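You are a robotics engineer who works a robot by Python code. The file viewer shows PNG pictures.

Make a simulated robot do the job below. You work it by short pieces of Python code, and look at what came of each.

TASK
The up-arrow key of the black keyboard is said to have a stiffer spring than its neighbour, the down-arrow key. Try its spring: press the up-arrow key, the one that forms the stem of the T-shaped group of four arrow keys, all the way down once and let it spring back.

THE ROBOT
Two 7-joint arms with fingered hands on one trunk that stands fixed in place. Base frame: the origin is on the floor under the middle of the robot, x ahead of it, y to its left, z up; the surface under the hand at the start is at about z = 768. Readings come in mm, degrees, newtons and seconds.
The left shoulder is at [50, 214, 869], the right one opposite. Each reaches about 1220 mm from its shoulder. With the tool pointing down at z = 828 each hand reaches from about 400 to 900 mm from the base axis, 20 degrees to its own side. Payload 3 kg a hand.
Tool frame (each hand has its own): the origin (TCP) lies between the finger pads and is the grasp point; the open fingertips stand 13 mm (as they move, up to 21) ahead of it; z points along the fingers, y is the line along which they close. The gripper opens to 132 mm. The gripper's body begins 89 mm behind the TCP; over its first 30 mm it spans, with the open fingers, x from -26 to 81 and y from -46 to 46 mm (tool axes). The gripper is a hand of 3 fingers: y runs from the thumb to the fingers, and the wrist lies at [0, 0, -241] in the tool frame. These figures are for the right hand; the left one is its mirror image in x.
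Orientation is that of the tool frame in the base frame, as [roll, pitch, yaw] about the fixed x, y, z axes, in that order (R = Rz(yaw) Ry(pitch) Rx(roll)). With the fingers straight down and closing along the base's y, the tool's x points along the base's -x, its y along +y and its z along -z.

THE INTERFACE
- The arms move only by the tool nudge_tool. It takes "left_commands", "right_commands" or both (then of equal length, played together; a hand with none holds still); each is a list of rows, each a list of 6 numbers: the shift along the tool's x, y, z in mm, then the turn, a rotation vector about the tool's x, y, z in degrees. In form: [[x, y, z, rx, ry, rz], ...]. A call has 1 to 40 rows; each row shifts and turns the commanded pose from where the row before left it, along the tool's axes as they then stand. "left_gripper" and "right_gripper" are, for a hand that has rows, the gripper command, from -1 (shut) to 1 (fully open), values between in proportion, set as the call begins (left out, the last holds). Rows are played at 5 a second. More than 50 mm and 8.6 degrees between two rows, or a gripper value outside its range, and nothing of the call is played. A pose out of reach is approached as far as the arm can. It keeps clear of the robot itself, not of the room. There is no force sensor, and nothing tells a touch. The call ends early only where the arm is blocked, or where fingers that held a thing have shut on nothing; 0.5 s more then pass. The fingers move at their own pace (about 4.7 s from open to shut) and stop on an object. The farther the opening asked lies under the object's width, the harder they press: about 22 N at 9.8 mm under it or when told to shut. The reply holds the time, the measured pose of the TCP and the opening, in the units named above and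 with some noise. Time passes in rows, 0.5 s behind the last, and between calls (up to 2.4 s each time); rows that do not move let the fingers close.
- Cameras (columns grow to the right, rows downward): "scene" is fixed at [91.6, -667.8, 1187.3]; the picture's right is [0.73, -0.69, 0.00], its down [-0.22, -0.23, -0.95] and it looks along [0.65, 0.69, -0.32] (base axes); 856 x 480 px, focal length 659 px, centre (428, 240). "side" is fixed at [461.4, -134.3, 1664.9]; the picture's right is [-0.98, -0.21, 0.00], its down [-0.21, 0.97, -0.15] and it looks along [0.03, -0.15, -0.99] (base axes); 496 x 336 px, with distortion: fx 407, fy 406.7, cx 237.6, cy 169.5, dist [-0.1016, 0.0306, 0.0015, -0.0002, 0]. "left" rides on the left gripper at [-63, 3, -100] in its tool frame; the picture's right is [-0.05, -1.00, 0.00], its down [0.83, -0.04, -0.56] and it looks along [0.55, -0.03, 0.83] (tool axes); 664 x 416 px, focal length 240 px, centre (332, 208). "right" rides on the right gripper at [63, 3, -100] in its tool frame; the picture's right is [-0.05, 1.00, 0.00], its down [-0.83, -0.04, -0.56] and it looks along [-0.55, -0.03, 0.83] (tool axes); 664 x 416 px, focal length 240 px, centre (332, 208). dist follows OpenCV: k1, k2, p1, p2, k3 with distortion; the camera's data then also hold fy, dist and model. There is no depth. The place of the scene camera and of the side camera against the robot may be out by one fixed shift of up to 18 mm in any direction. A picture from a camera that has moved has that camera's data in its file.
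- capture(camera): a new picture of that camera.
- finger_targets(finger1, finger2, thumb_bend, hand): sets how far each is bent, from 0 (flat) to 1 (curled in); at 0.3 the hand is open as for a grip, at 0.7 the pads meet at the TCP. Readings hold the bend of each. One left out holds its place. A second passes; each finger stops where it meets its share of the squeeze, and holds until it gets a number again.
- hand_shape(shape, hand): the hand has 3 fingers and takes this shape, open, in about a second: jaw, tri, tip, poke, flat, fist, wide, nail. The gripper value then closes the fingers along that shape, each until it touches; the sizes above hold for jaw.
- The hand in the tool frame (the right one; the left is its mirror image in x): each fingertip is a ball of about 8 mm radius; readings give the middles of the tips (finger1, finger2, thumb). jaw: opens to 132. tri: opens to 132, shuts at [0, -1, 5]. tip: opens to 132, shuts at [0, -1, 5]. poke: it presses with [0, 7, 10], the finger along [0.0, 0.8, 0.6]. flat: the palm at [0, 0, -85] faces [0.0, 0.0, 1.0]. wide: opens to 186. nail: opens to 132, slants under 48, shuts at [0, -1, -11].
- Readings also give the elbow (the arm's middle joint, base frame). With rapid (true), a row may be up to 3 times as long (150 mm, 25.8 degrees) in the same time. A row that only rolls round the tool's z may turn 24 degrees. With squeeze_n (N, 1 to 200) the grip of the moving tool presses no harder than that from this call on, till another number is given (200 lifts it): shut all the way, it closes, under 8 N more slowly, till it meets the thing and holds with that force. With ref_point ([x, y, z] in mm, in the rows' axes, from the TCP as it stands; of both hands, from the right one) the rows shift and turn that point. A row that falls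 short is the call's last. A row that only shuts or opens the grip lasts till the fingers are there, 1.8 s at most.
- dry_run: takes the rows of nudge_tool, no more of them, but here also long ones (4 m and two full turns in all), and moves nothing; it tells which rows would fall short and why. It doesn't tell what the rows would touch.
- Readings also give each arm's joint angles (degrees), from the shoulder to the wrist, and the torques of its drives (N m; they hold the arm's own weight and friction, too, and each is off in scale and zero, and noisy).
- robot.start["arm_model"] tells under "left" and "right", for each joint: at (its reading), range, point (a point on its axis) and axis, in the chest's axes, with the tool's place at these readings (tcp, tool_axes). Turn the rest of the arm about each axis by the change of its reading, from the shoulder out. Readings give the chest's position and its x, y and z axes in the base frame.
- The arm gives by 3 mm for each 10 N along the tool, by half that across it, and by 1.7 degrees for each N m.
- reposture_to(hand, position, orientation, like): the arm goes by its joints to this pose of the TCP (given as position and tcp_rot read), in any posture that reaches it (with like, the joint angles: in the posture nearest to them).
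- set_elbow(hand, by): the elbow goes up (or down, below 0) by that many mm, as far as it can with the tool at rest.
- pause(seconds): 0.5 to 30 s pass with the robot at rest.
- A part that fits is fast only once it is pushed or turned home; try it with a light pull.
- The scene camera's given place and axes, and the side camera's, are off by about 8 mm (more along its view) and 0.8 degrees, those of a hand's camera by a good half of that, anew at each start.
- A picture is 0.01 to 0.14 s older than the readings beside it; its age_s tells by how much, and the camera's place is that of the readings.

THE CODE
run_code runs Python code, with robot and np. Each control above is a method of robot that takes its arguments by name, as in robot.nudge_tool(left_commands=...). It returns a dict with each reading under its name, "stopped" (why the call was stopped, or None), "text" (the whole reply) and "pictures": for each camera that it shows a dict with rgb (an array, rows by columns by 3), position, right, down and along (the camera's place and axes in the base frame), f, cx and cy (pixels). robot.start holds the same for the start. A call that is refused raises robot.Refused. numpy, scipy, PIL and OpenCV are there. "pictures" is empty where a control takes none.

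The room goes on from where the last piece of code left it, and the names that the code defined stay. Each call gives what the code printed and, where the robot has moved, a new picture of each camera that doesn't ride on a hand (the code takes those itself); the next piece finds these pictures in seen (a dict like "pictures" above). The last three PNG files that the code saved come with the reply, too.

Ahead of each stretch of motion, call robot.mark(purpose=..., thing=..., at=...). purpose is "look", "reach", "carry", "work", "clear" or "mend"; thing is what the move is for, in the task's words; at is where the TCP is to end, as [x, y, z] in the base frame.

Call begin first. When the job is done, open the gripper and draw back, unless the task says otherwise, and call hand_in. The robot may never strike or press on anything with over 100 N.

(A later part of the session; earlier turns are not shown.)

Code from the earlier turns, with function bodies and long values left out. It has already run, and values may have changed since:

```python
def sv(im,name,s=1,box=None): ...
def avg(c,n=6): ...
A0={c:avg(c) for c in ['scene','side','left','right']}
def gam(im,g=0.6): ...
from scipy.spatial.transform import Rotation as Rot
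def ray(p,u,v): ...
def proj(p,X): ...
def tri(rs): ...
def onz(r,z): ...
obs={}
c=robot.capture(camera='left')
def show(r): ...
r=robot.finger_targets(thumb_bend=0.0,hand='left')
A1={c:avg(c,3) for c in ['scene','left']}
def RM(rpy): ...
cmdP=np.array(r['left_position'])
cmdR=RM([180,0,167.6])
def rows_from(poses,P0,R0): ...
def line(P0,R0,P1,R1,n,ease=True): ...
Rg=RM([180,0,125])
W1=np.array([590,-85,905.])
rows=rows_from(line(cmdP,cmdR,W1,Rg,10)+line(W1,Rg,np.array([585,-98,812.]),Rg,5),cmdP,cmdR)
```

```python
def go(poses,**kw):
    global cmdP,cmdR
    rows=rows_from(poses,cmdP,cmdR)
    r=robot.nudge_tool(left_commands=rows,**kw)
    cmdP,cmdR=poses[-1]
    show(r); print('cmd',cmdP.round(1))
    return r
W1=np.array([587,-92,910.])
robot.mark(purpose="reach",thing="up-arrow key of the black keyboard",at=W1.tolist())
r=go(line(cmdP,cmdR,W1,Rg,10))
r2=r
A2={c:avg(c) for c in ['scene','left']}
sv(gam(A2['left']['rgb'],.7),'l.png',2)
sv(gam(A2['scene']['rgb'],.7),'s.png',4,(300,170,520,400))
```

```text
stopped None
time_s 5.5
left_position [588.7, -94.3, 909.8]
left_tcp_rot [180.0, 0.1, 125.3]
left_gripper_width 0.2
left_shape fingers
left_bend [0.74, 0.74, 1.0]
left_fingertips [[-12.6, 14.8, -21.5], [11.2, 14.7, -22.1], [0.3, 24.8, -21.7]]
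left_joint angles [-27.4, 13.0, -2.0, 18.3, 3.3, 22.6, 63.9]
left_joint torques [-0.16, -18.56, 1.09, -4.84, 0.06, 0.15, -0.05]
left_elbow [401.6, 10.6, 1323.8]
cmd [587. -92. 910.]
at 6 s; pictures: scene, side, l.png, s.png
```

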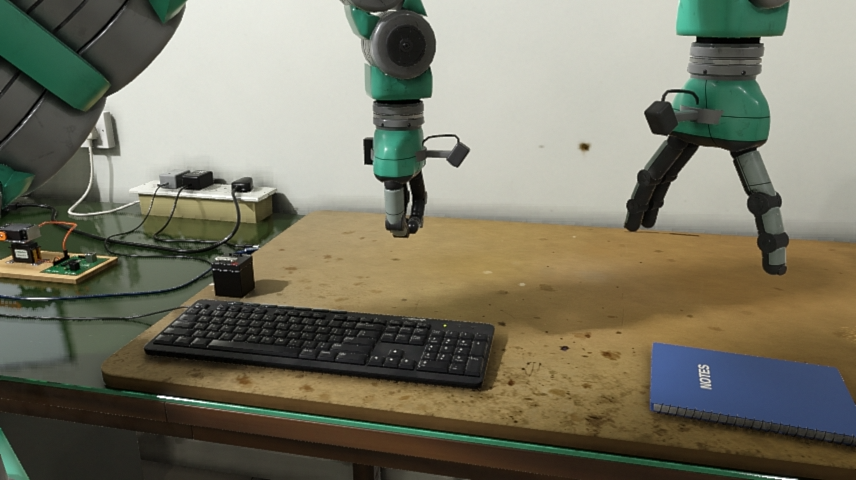

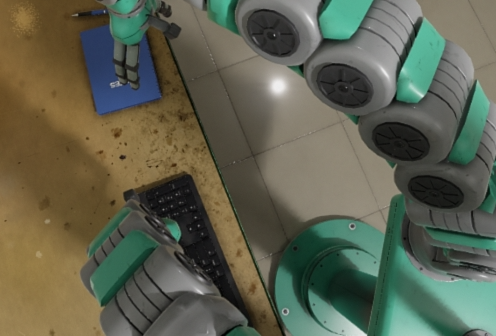

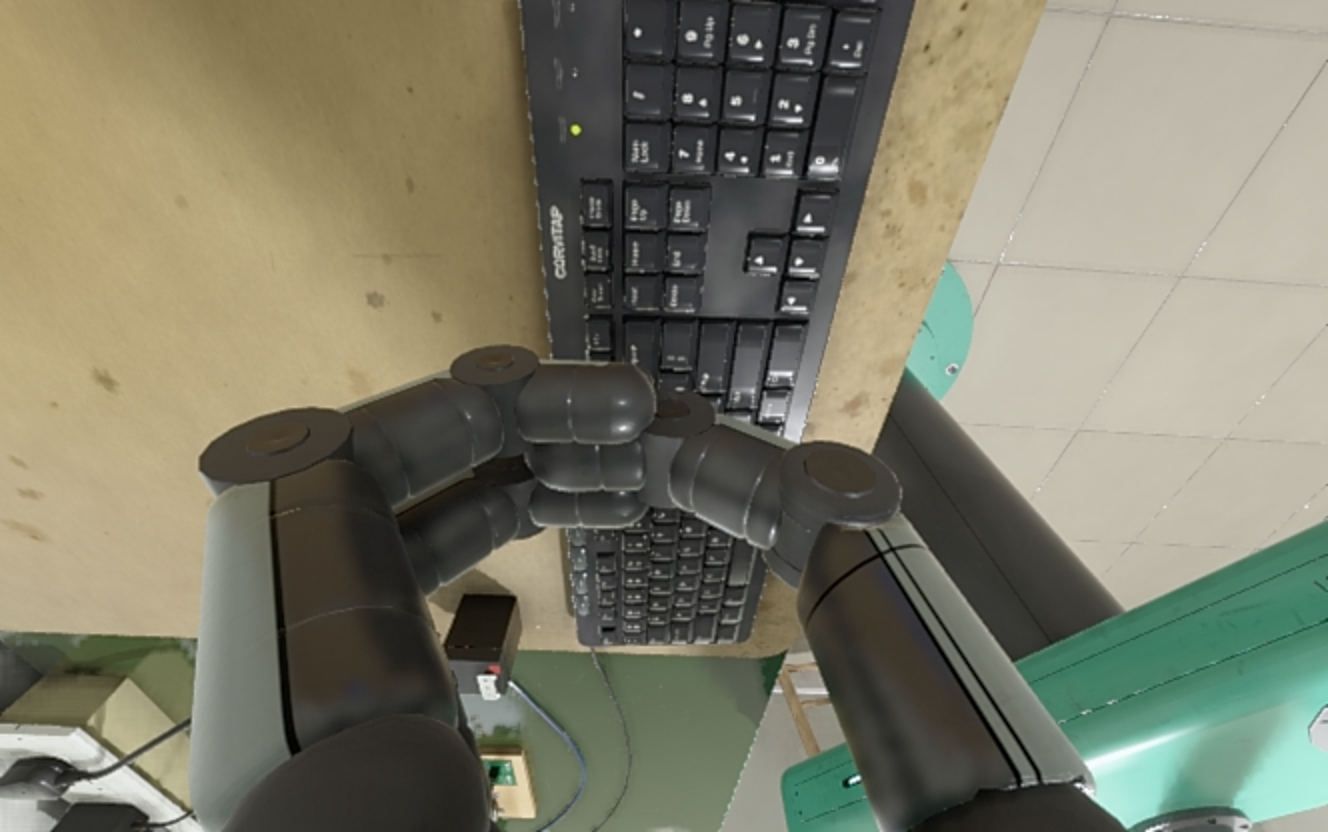

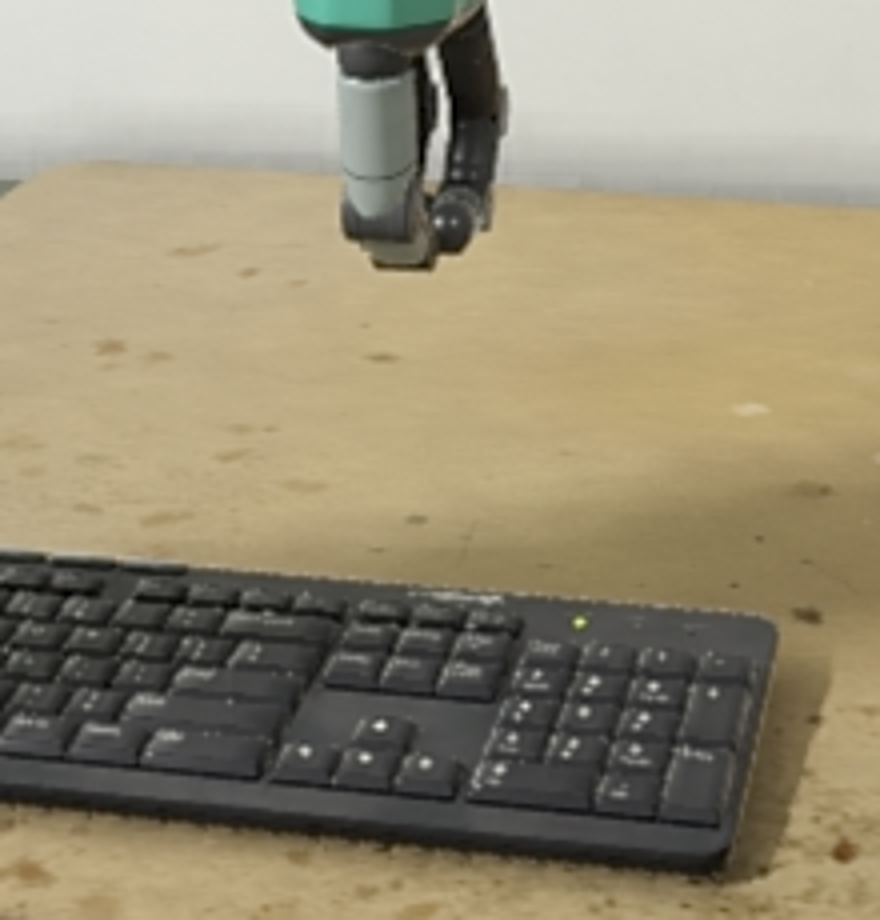

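```python
robot.mark(purpose="mend",thing="thumb caught between the fingers, needed to press the up-arrow key",at=W1.tolist())
r=robot.finger_targets(finger1=0.3,finger2=0.3,thumb_bend=0.0,hand='left')
show(r); r3=r
A3={c:avg(c) for c in ['scene','left']}
sv(gam(A3['left']['rgb'],.7),'l.png',2)
sv(gam(A3['scene']['rgb'],.7),'s.png',4,(300,170,520,400))
```

```text
stopped None
time_s 6.8
left_position [588.9, -94.0, 909.8]
left_tcp_rot [180.0, 0.2, 125.4]
left_gripper_width 0.1
left_shape fingers
left_bend [0.73, 0.73, 0.95]
left_fingertips [[-11.3, 11.6, -14.1], [12.1, 12.6, -14.0], [-0.7, 17.2, -11.8]]
left_joint angles [-27.4, 13.0, -2.0, 18.3, 3.4, 22.6, 63.9]
left_joint torques [-0.25, -19.71, 0.85, -5.22, 0.0, -0.02, -0.06]
left_elbow [400.0, 10.8, 1327.1]
at 7 s; pictures: scene, side, l.png, s.png
```

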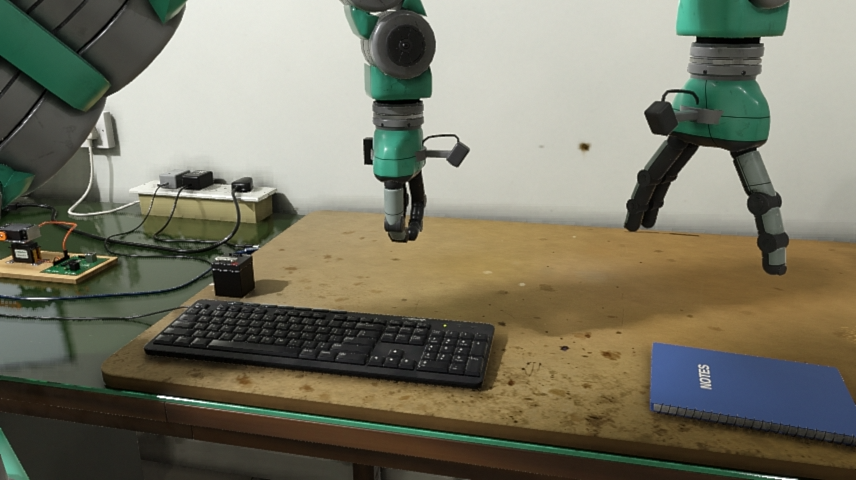

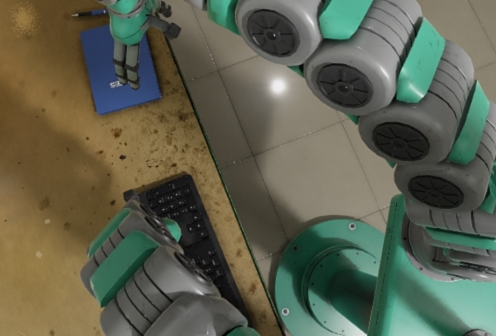

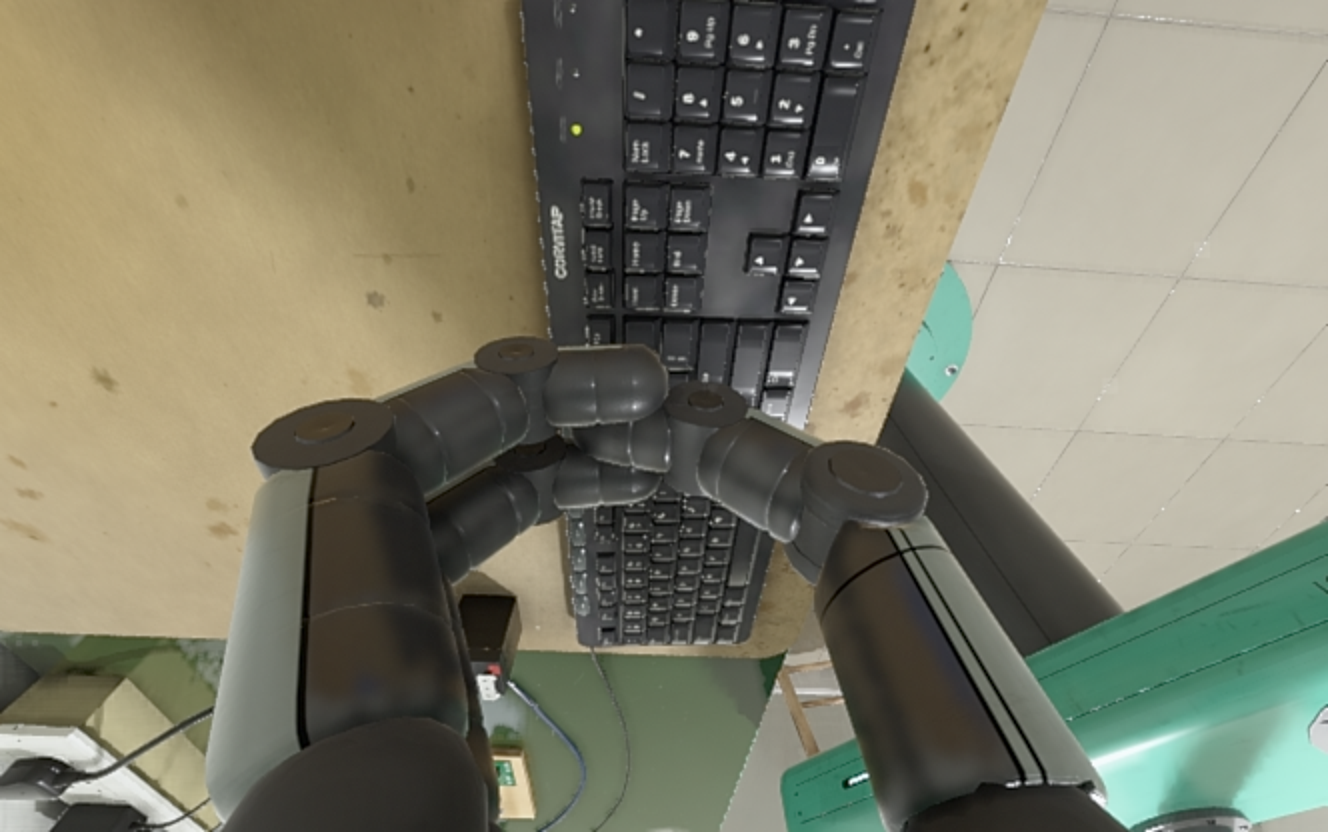

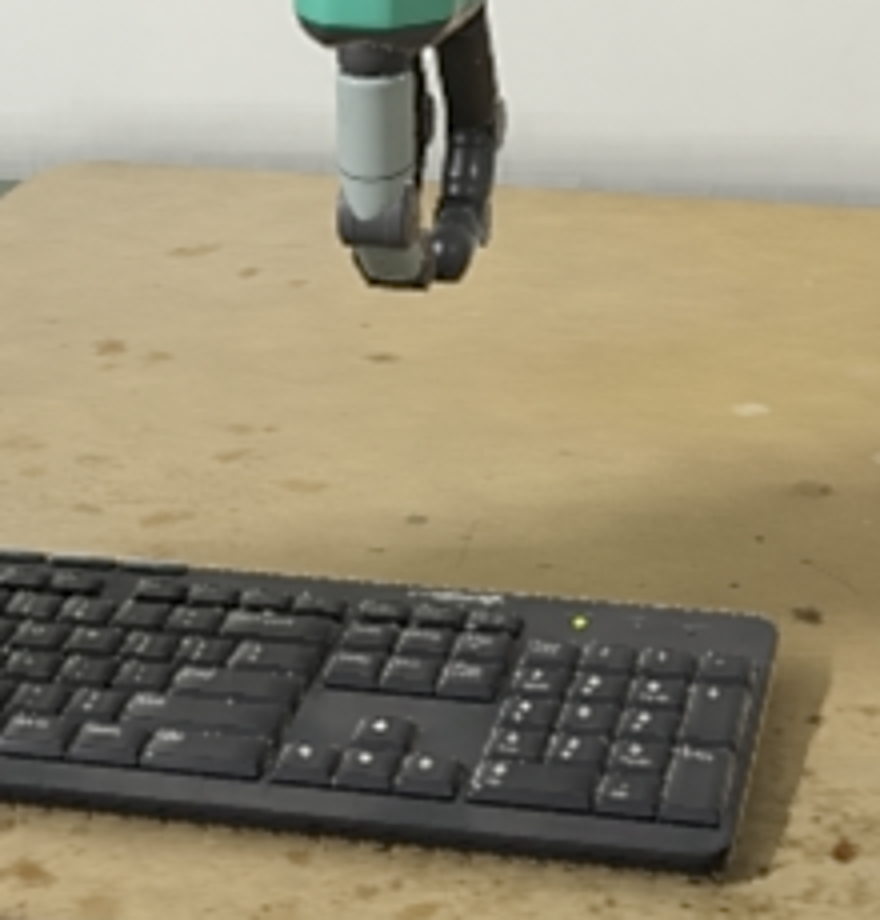

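```python
sv(gam(A3['left']['rgb'],.6),'l.png',7,(270,0,450,170))
print({k:v for k,v in A3['left'].items() if k!='rgb'})
```

```text
{'position': array([ 627.8, -142.1, 1008.9]), 'right': array([-7.857e-01, -6.186e-01,  2.000e-04]), 'down': array([-0.5149,  0.6542,  0.5541]), 'along': array([-0.3429,  0.4352, -0.8325]), 'f': 240.0, 'cx': 332.0, 'cy': 208.0, 'age_s': 0.044}
at 7 s; pictures: l.png
```

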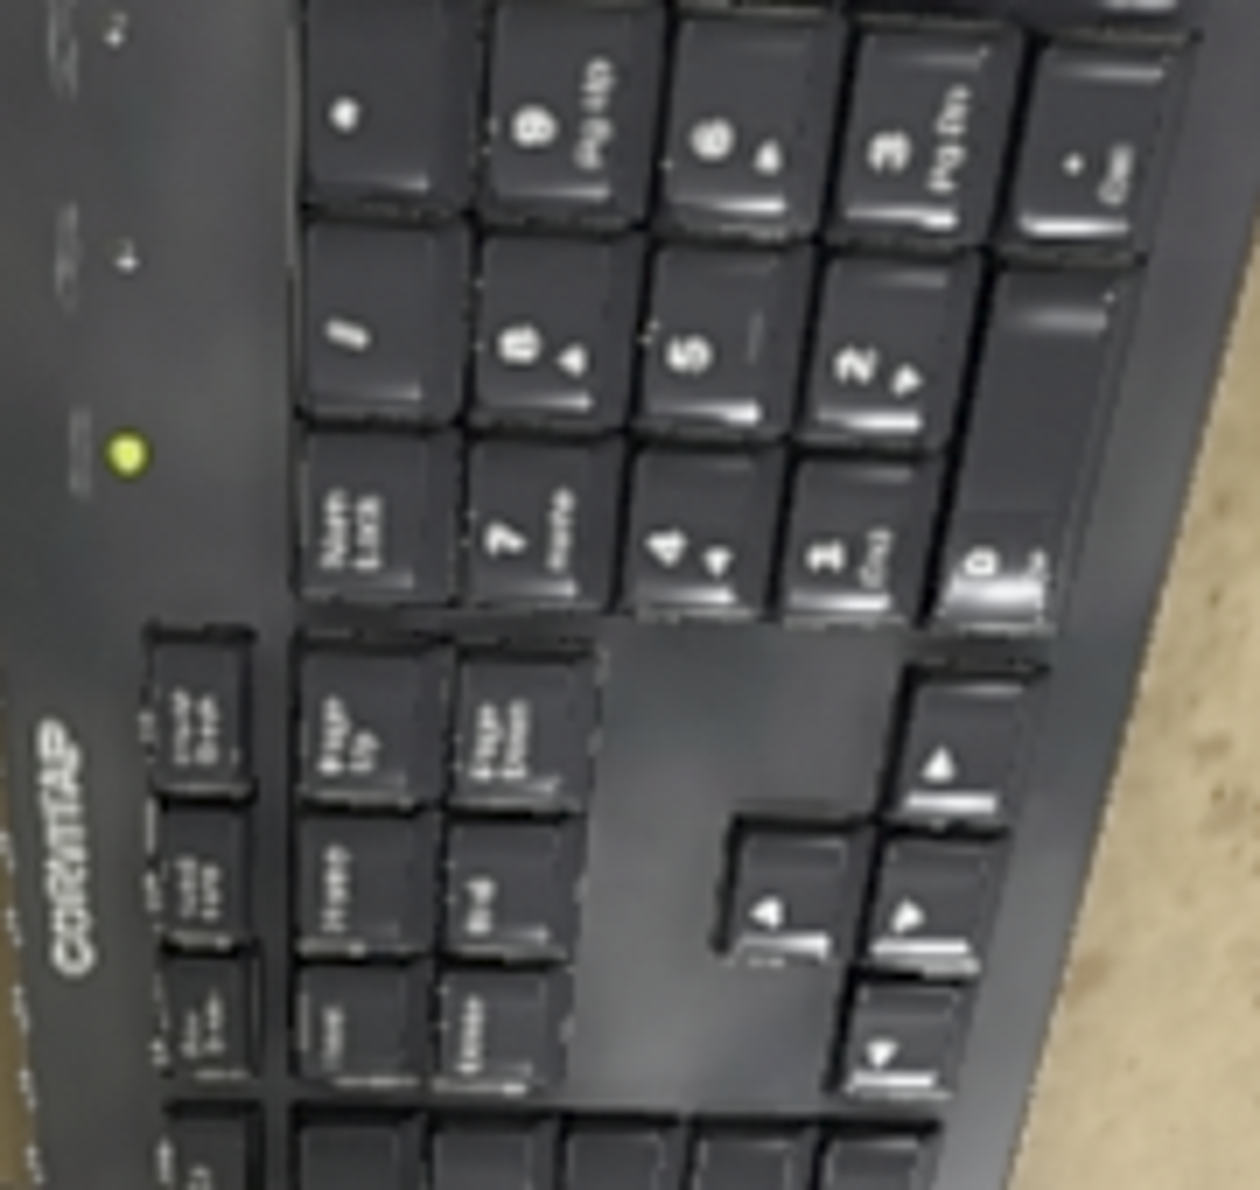

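```python
G={'up':(768,912),'down':(906,916),'left':(881,1052),'right':(939,766),'led':(127,454),'5':(689,354)}
for k,g in G.items():
    obs[k]['L3']=(270+g[0]/7,g[1]/7)
    rl=[ray(A0['left'],*obs[k]['left']),ray(A3['left'],*obs[k]['L3'])]
    ra=rl+[ray(A0[c],*obs[k][c]) for c in ['side','scene']]
    print(k,tri(rl)[0].round(1),tri(rl)[1],tri(ra)[0].round(1),tri(ra)[1])
r=robot.pause(seconds=1.0); show(r)
sv(gam(robot.capture(camera='left')['pictures']['left']['rgb'],.7),'l.png',2)
```

```text
up [ 556.5 -120.2  787.4] [1.4, 1.4] [ 559.7 -117.1  799. ] [3.3, 4.2, 0.1, 2.9]
down [ 541.4 -130.8  786.2] [1.3, 1.3] [ 544.8 -127.6  797.5] [3.2, 3.9, 0.6, 3.0]
left [ 530.3 -116.   785.8] [1.3, 1.3] [ 533.9 -112.7  797.5] [3.3, 4.6, 0.8, 3.5]
right [ 552.  -146.2  786. ] [1.4, 1.4] [ 555.3 -142.5  797.8] [3.5, 3.5, 0.8, 2.6]
led [ 650.3 -112.3  785.6] [1.9, 1.9] [ 651.4 -109.5  800. ] [3.9, 5.9, 2.0, 2.5]
5 [ 606.4 -158.7  787.1] [1.7, 1.7] [ 608.7 -154.6  800.5] [3.9, 3.8, 1.0, 1.8]
stopped None
time_s 7.8
left_position [588.9, -94.1, 909.8]
left_tcp_rot [180.0, 0.2, 125.4]
left_gripper_width 0.1
left_shape fingers
left_bend [0.71, 0.71, 1.0]
left_fingertips [[-11.9, 15.0, -8.5], [12.0, 14.7, -8.8], [0.2, 17.1, -7.6]]
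left_joint angles [-27.4, 13.0, -2.0, 18.3, 3.4, 22.6, 63.9]
left_joint torques [-0.59, -18.98, 0.71, -4.54, 0.02, 0.04, -0.1]
left_elbow [400.0, 10.8, 1327.1]
at 8 s; pictures: scene, side, l.png
```

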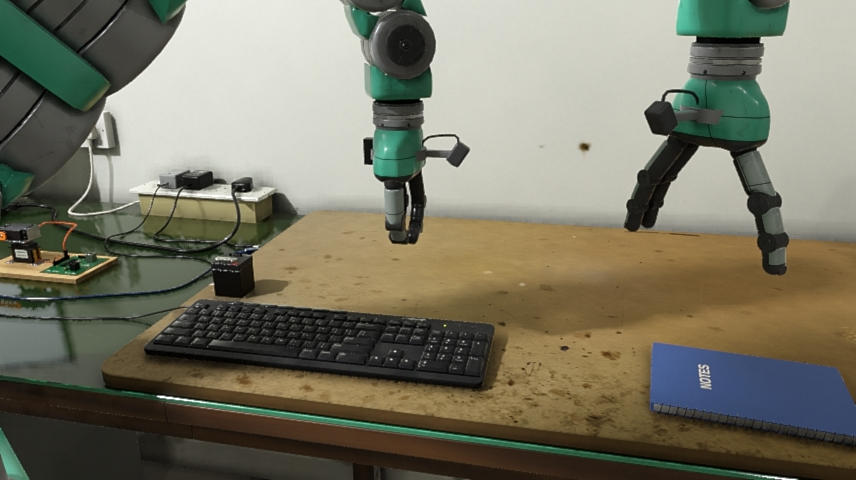

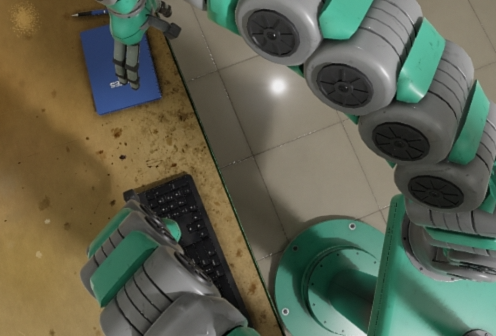

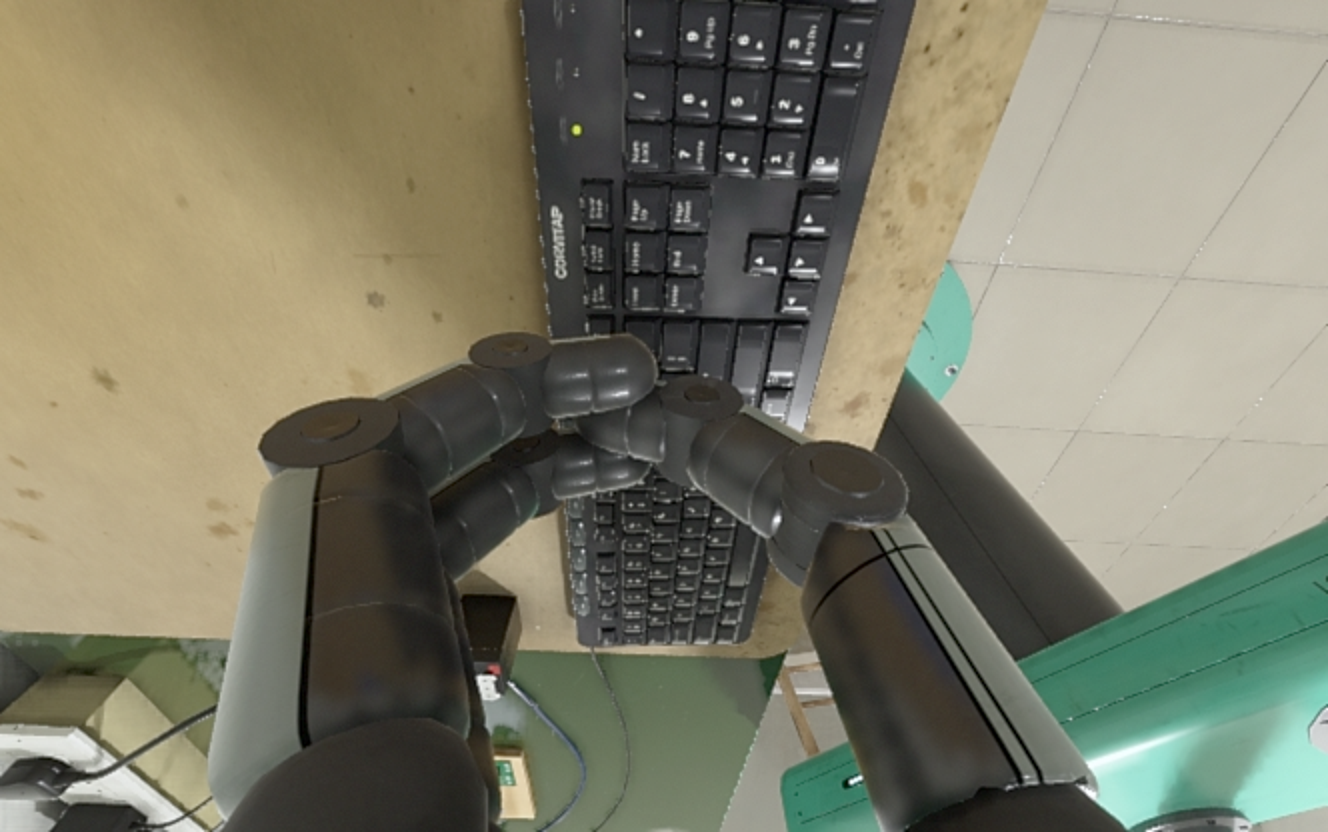

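```python
r=robot.pause(seconds=2.0); show(r)
sv(gam(robot.capture(camera='left')['pictures']['left']['rgb'],.7),'l.png',2)
```

```text
stopped None
time_s 9.8
left_position [588.9, -94.1, 909.9]
left_tcp_rot [180.0, 0.2, 125.4]
left_gripper_width 123.1
left_shape fingers
left_bend [0.45, 0.45, 0.22]
left_fingertips [[-12.0, 49.4, 6.0], [12.2, 48.4, 5.8], [0.8, -86.9, -1.7]]
left_joint angles [-27.4, 13.0, -2.0, 18.3, 3.4, 22.6, 63.9]
left_joint torques [-0.26, -19.04, 0.6, -4.87, 0.04, 0.02, -0.13]
left_elbow [400.0, 10.8, 1327.1]
at 10 s; pictures: scene, side, l.png
```

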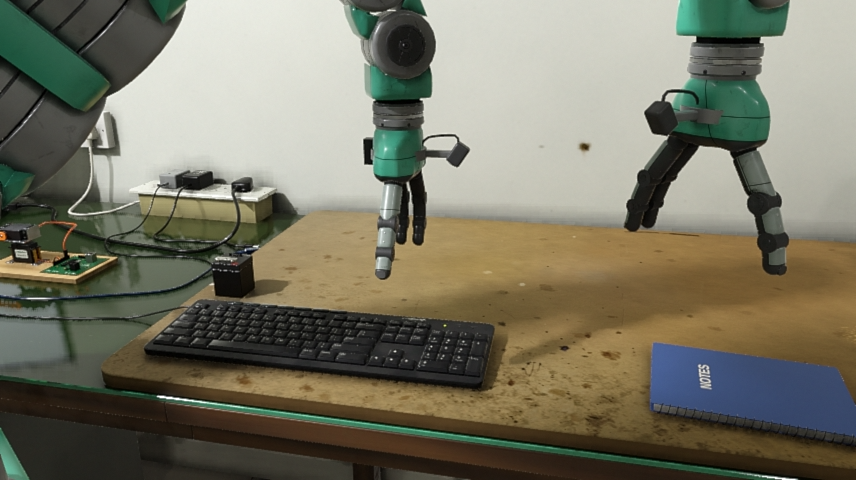

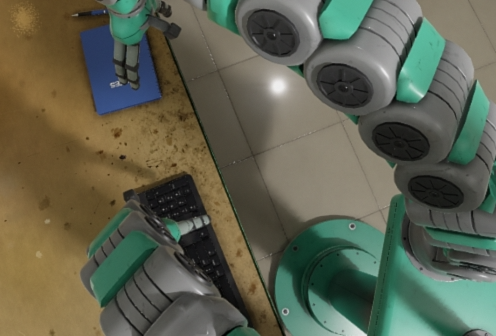

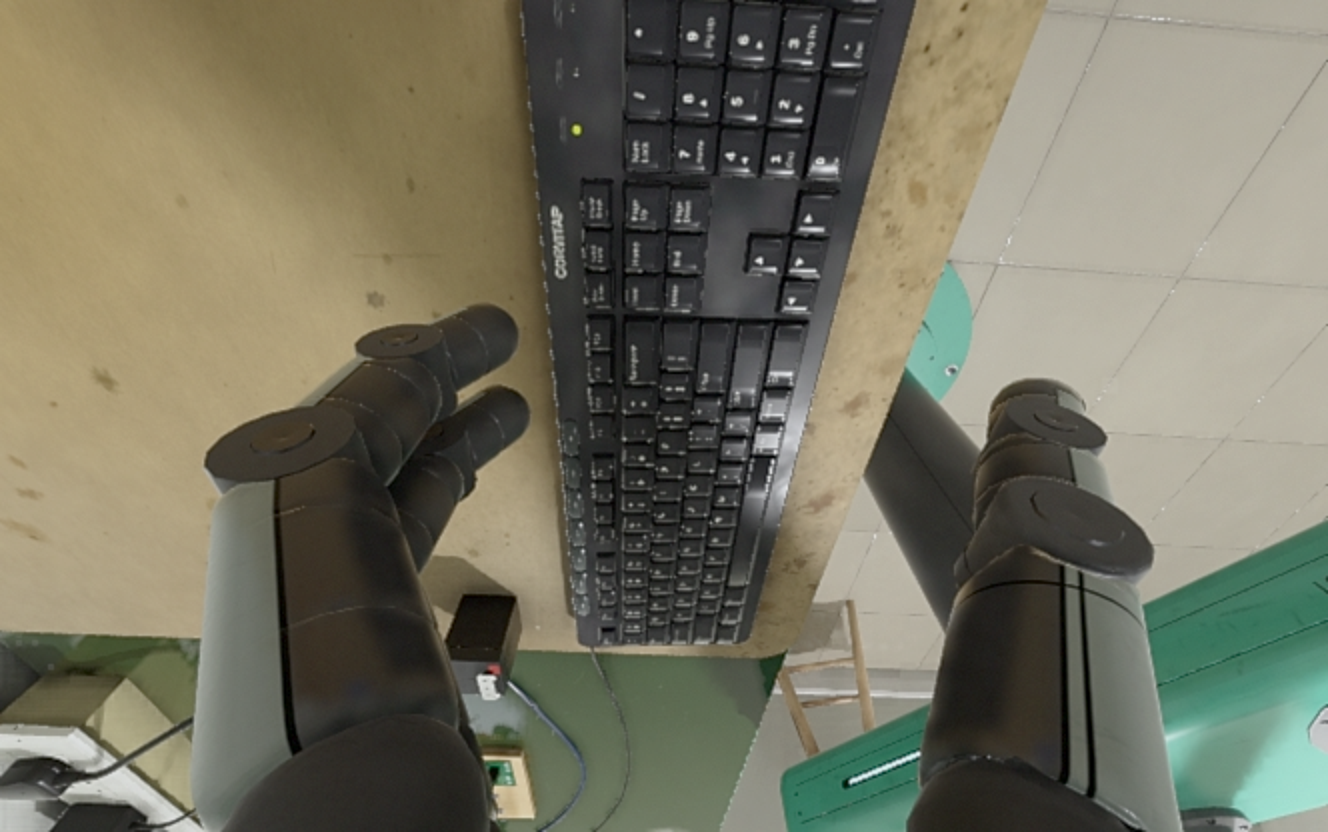

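```python
r=robot.hand_shape(shape='jaw',hand='left'); show(r); r4=r
A4={c:avg(c) for c in ['scene','side','left']}
Rp=Rg*Rot.from_rotvec([-20,0,0],degrees=True)
TH=np.array([0,-75,4.3])
print('thumb',Rp.apply(TH),'finger',Rp.apply([0,74,5]))
W2=np.array([556,-122,838.])-Rp.apply(TH)
rows=rows_from(line(cmdP,cmdR,W2,Rp,6)+line(W2,Rp,W2-[0,0,55],Rp,4),cmdP,cmdR)
print(W2,robot.dry_run(left_commands=rows)['text'])
sv(gam(A4['left']['rgb'],.6),'l.png',2)
sv(gam(A4['scene']['rgb'],.7),'s.png',8,(350,190,460,300))
sv(gam(A4['side']['rgb'],.7),'d.png',9,(130,170,230,270))
```

```text
stopped None
time_s 10.7
left_position [588.9, -94.0, 909.8]
left_tcp_rot [180.0, 0.2, 125.4]
left_gripper_width 131.3
left_shape jaw
left_bend [0.3, 0.31, 0.3]
left_fingertips [[-12.0, 72.9, 4.3], [11.6, 72.9, 4.8], [0.1, -76.5, 4.1]]
left_joint angles [-27.4, 13.0, -2.0, 18.3, 3.3, 22.6, 63.9]
left_joint torques [-0.43, -19.36, 0.57, -5.02, 0.01, -0.08, -0.13]
left_elbow [400.0, 10.8, 1327.1]
thumb [-56.5266189  -39.58036466 -29.69218902] finger [58.36241622 40.86580378 20.6110275 ]
[612.5266189  -82.41963534 867.69218902] every row is in reach
left fingertips at the last pose, as now bent (base frame): [[678.0, -53.0, 833.0], [664.0, -33.0, 833.0], [556.0, -124.0, 783.0]]
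at 11 s; pictures: scene, side, l.png, s.png, d.png
```

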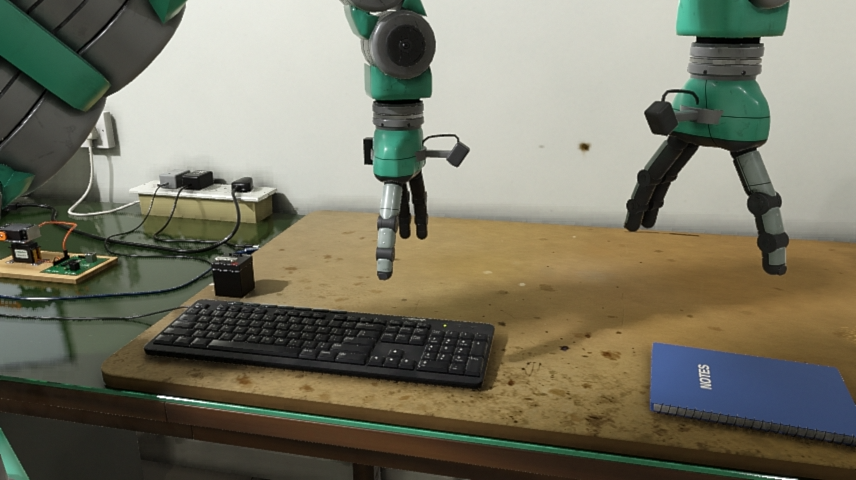

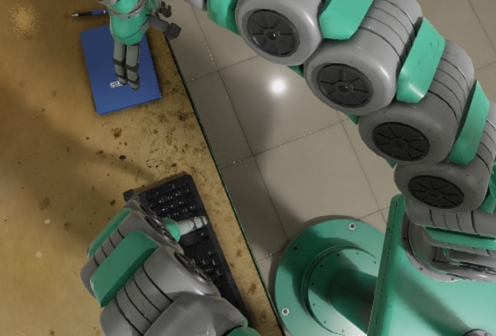

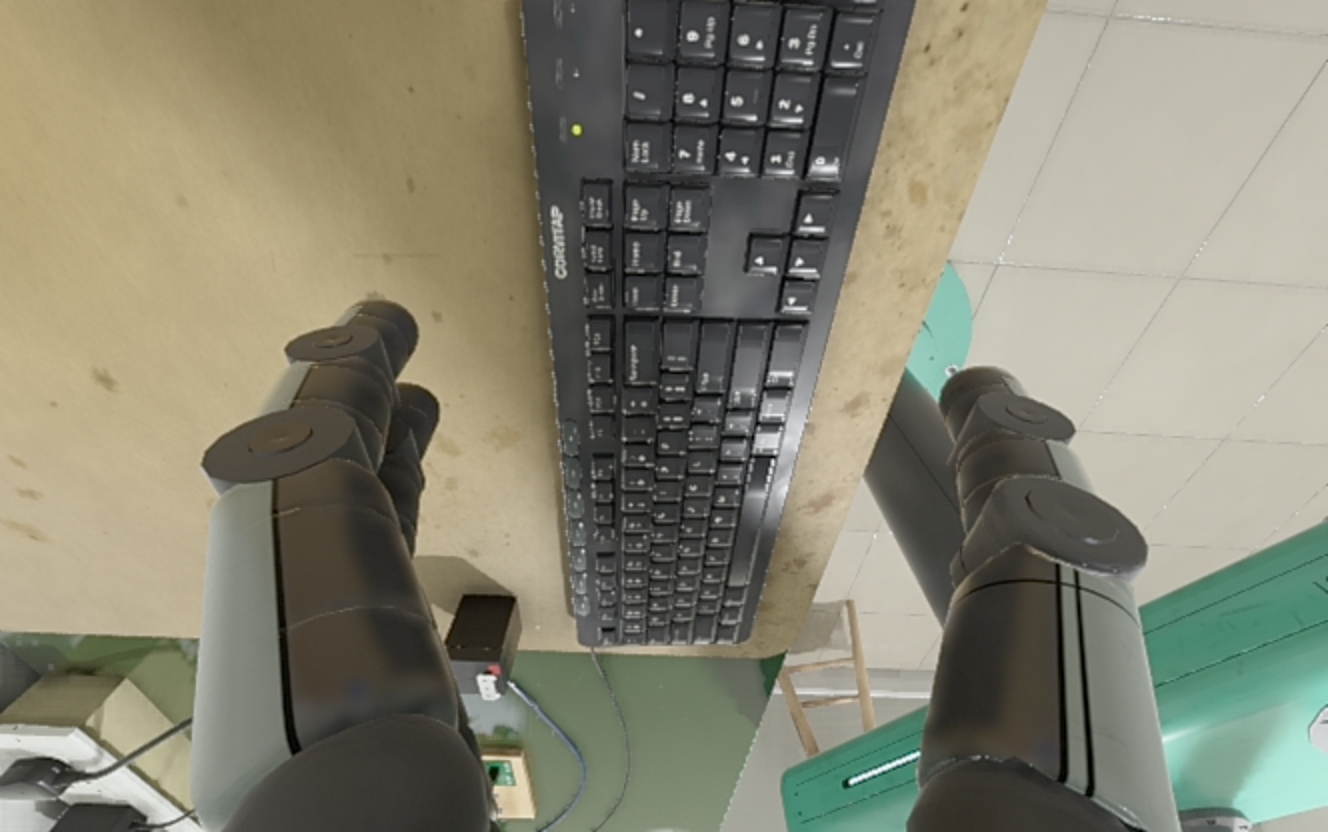

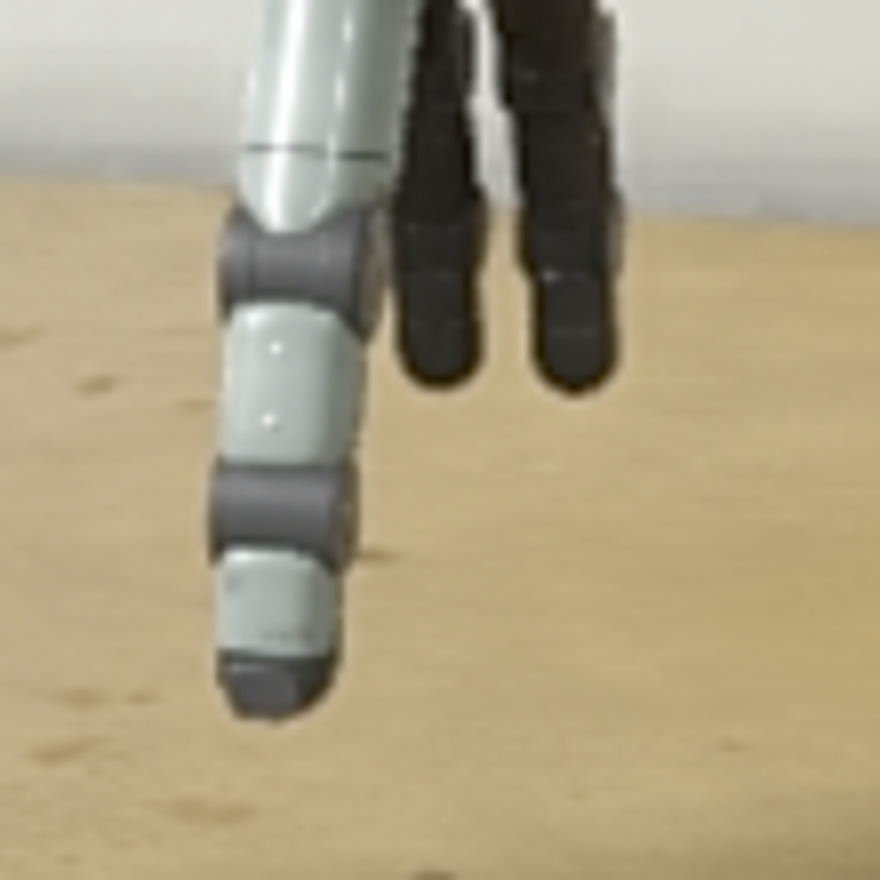

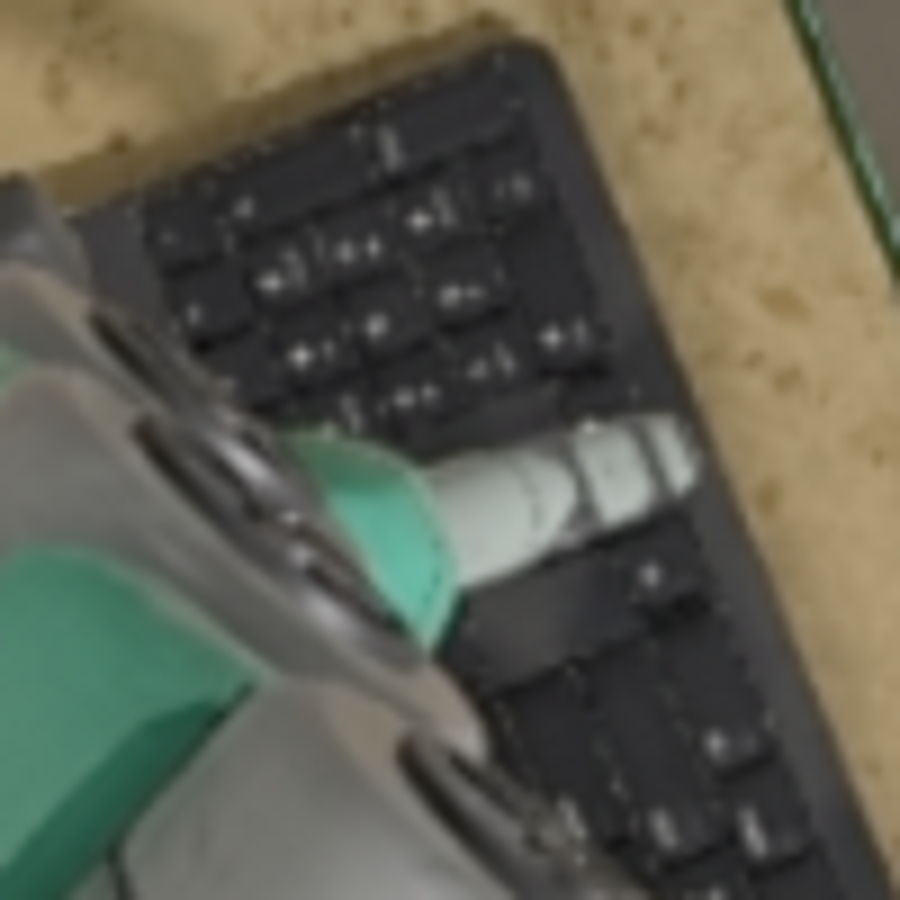

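```python
W2=np.array([555,-120,835.])-Rp.apply(TH)
robot.mark(purpose="reach",thing="up-arrow key of the black keyboard",at=W2.tolist())
r=go(line(cmdP,cmdR,W2,Rp,7)); r5=r
A5={c:avg(c) for c in ['scene','side','left']}
def tip(r,t=None): return np.array(r['left_position'])+RM(r['left_tcp_rot']).apply(r['left_fingertips'][2] if t is None else t)
print(tip(r),tip(r,TH))
sv(gam(A5['left']['rgb'],.6),'l.png',4,(300,0,620,260))
sv(gam(A5['scene']['rgb'],.7),'s.png',8,(340,260,470,390))
sv(gam(A5['scene']['rgb'],.6),'d.png',7,(610,150,810,290))
```

```text
stopped None
time_s 12.5
left_position [612.0, -81.9, 863.5]
left_tcp_rot [160.2, -0.1, 125.0]
left_gripper_width 130.9
left_shape jaw
left_bend [0.3, 0.3, 0.31]
left_fingertips [[-12.0, 74.1, 4.8], [11.8, 73.7, 5.9], [0.2, -75.2, 4.3]]
left_joint angles [-24.3, 12.9, -12.9, 20.9, 0.8, 16.8, 76.5]
left_joint torques [-0.74, -18.12, 3.43, -4.44, -0.31, -0.12, -0.17]
left_elbow [352.4, -58.7, 1290.0]
cmd [611.5 -80.4 864.7]
[ 555.09041367 -121.44147233  833.98151512] [ 555.35934148 -121.49746594  834.04891353]
at 13 s; pictures: scene, side, l.png, s.png, d.png
```

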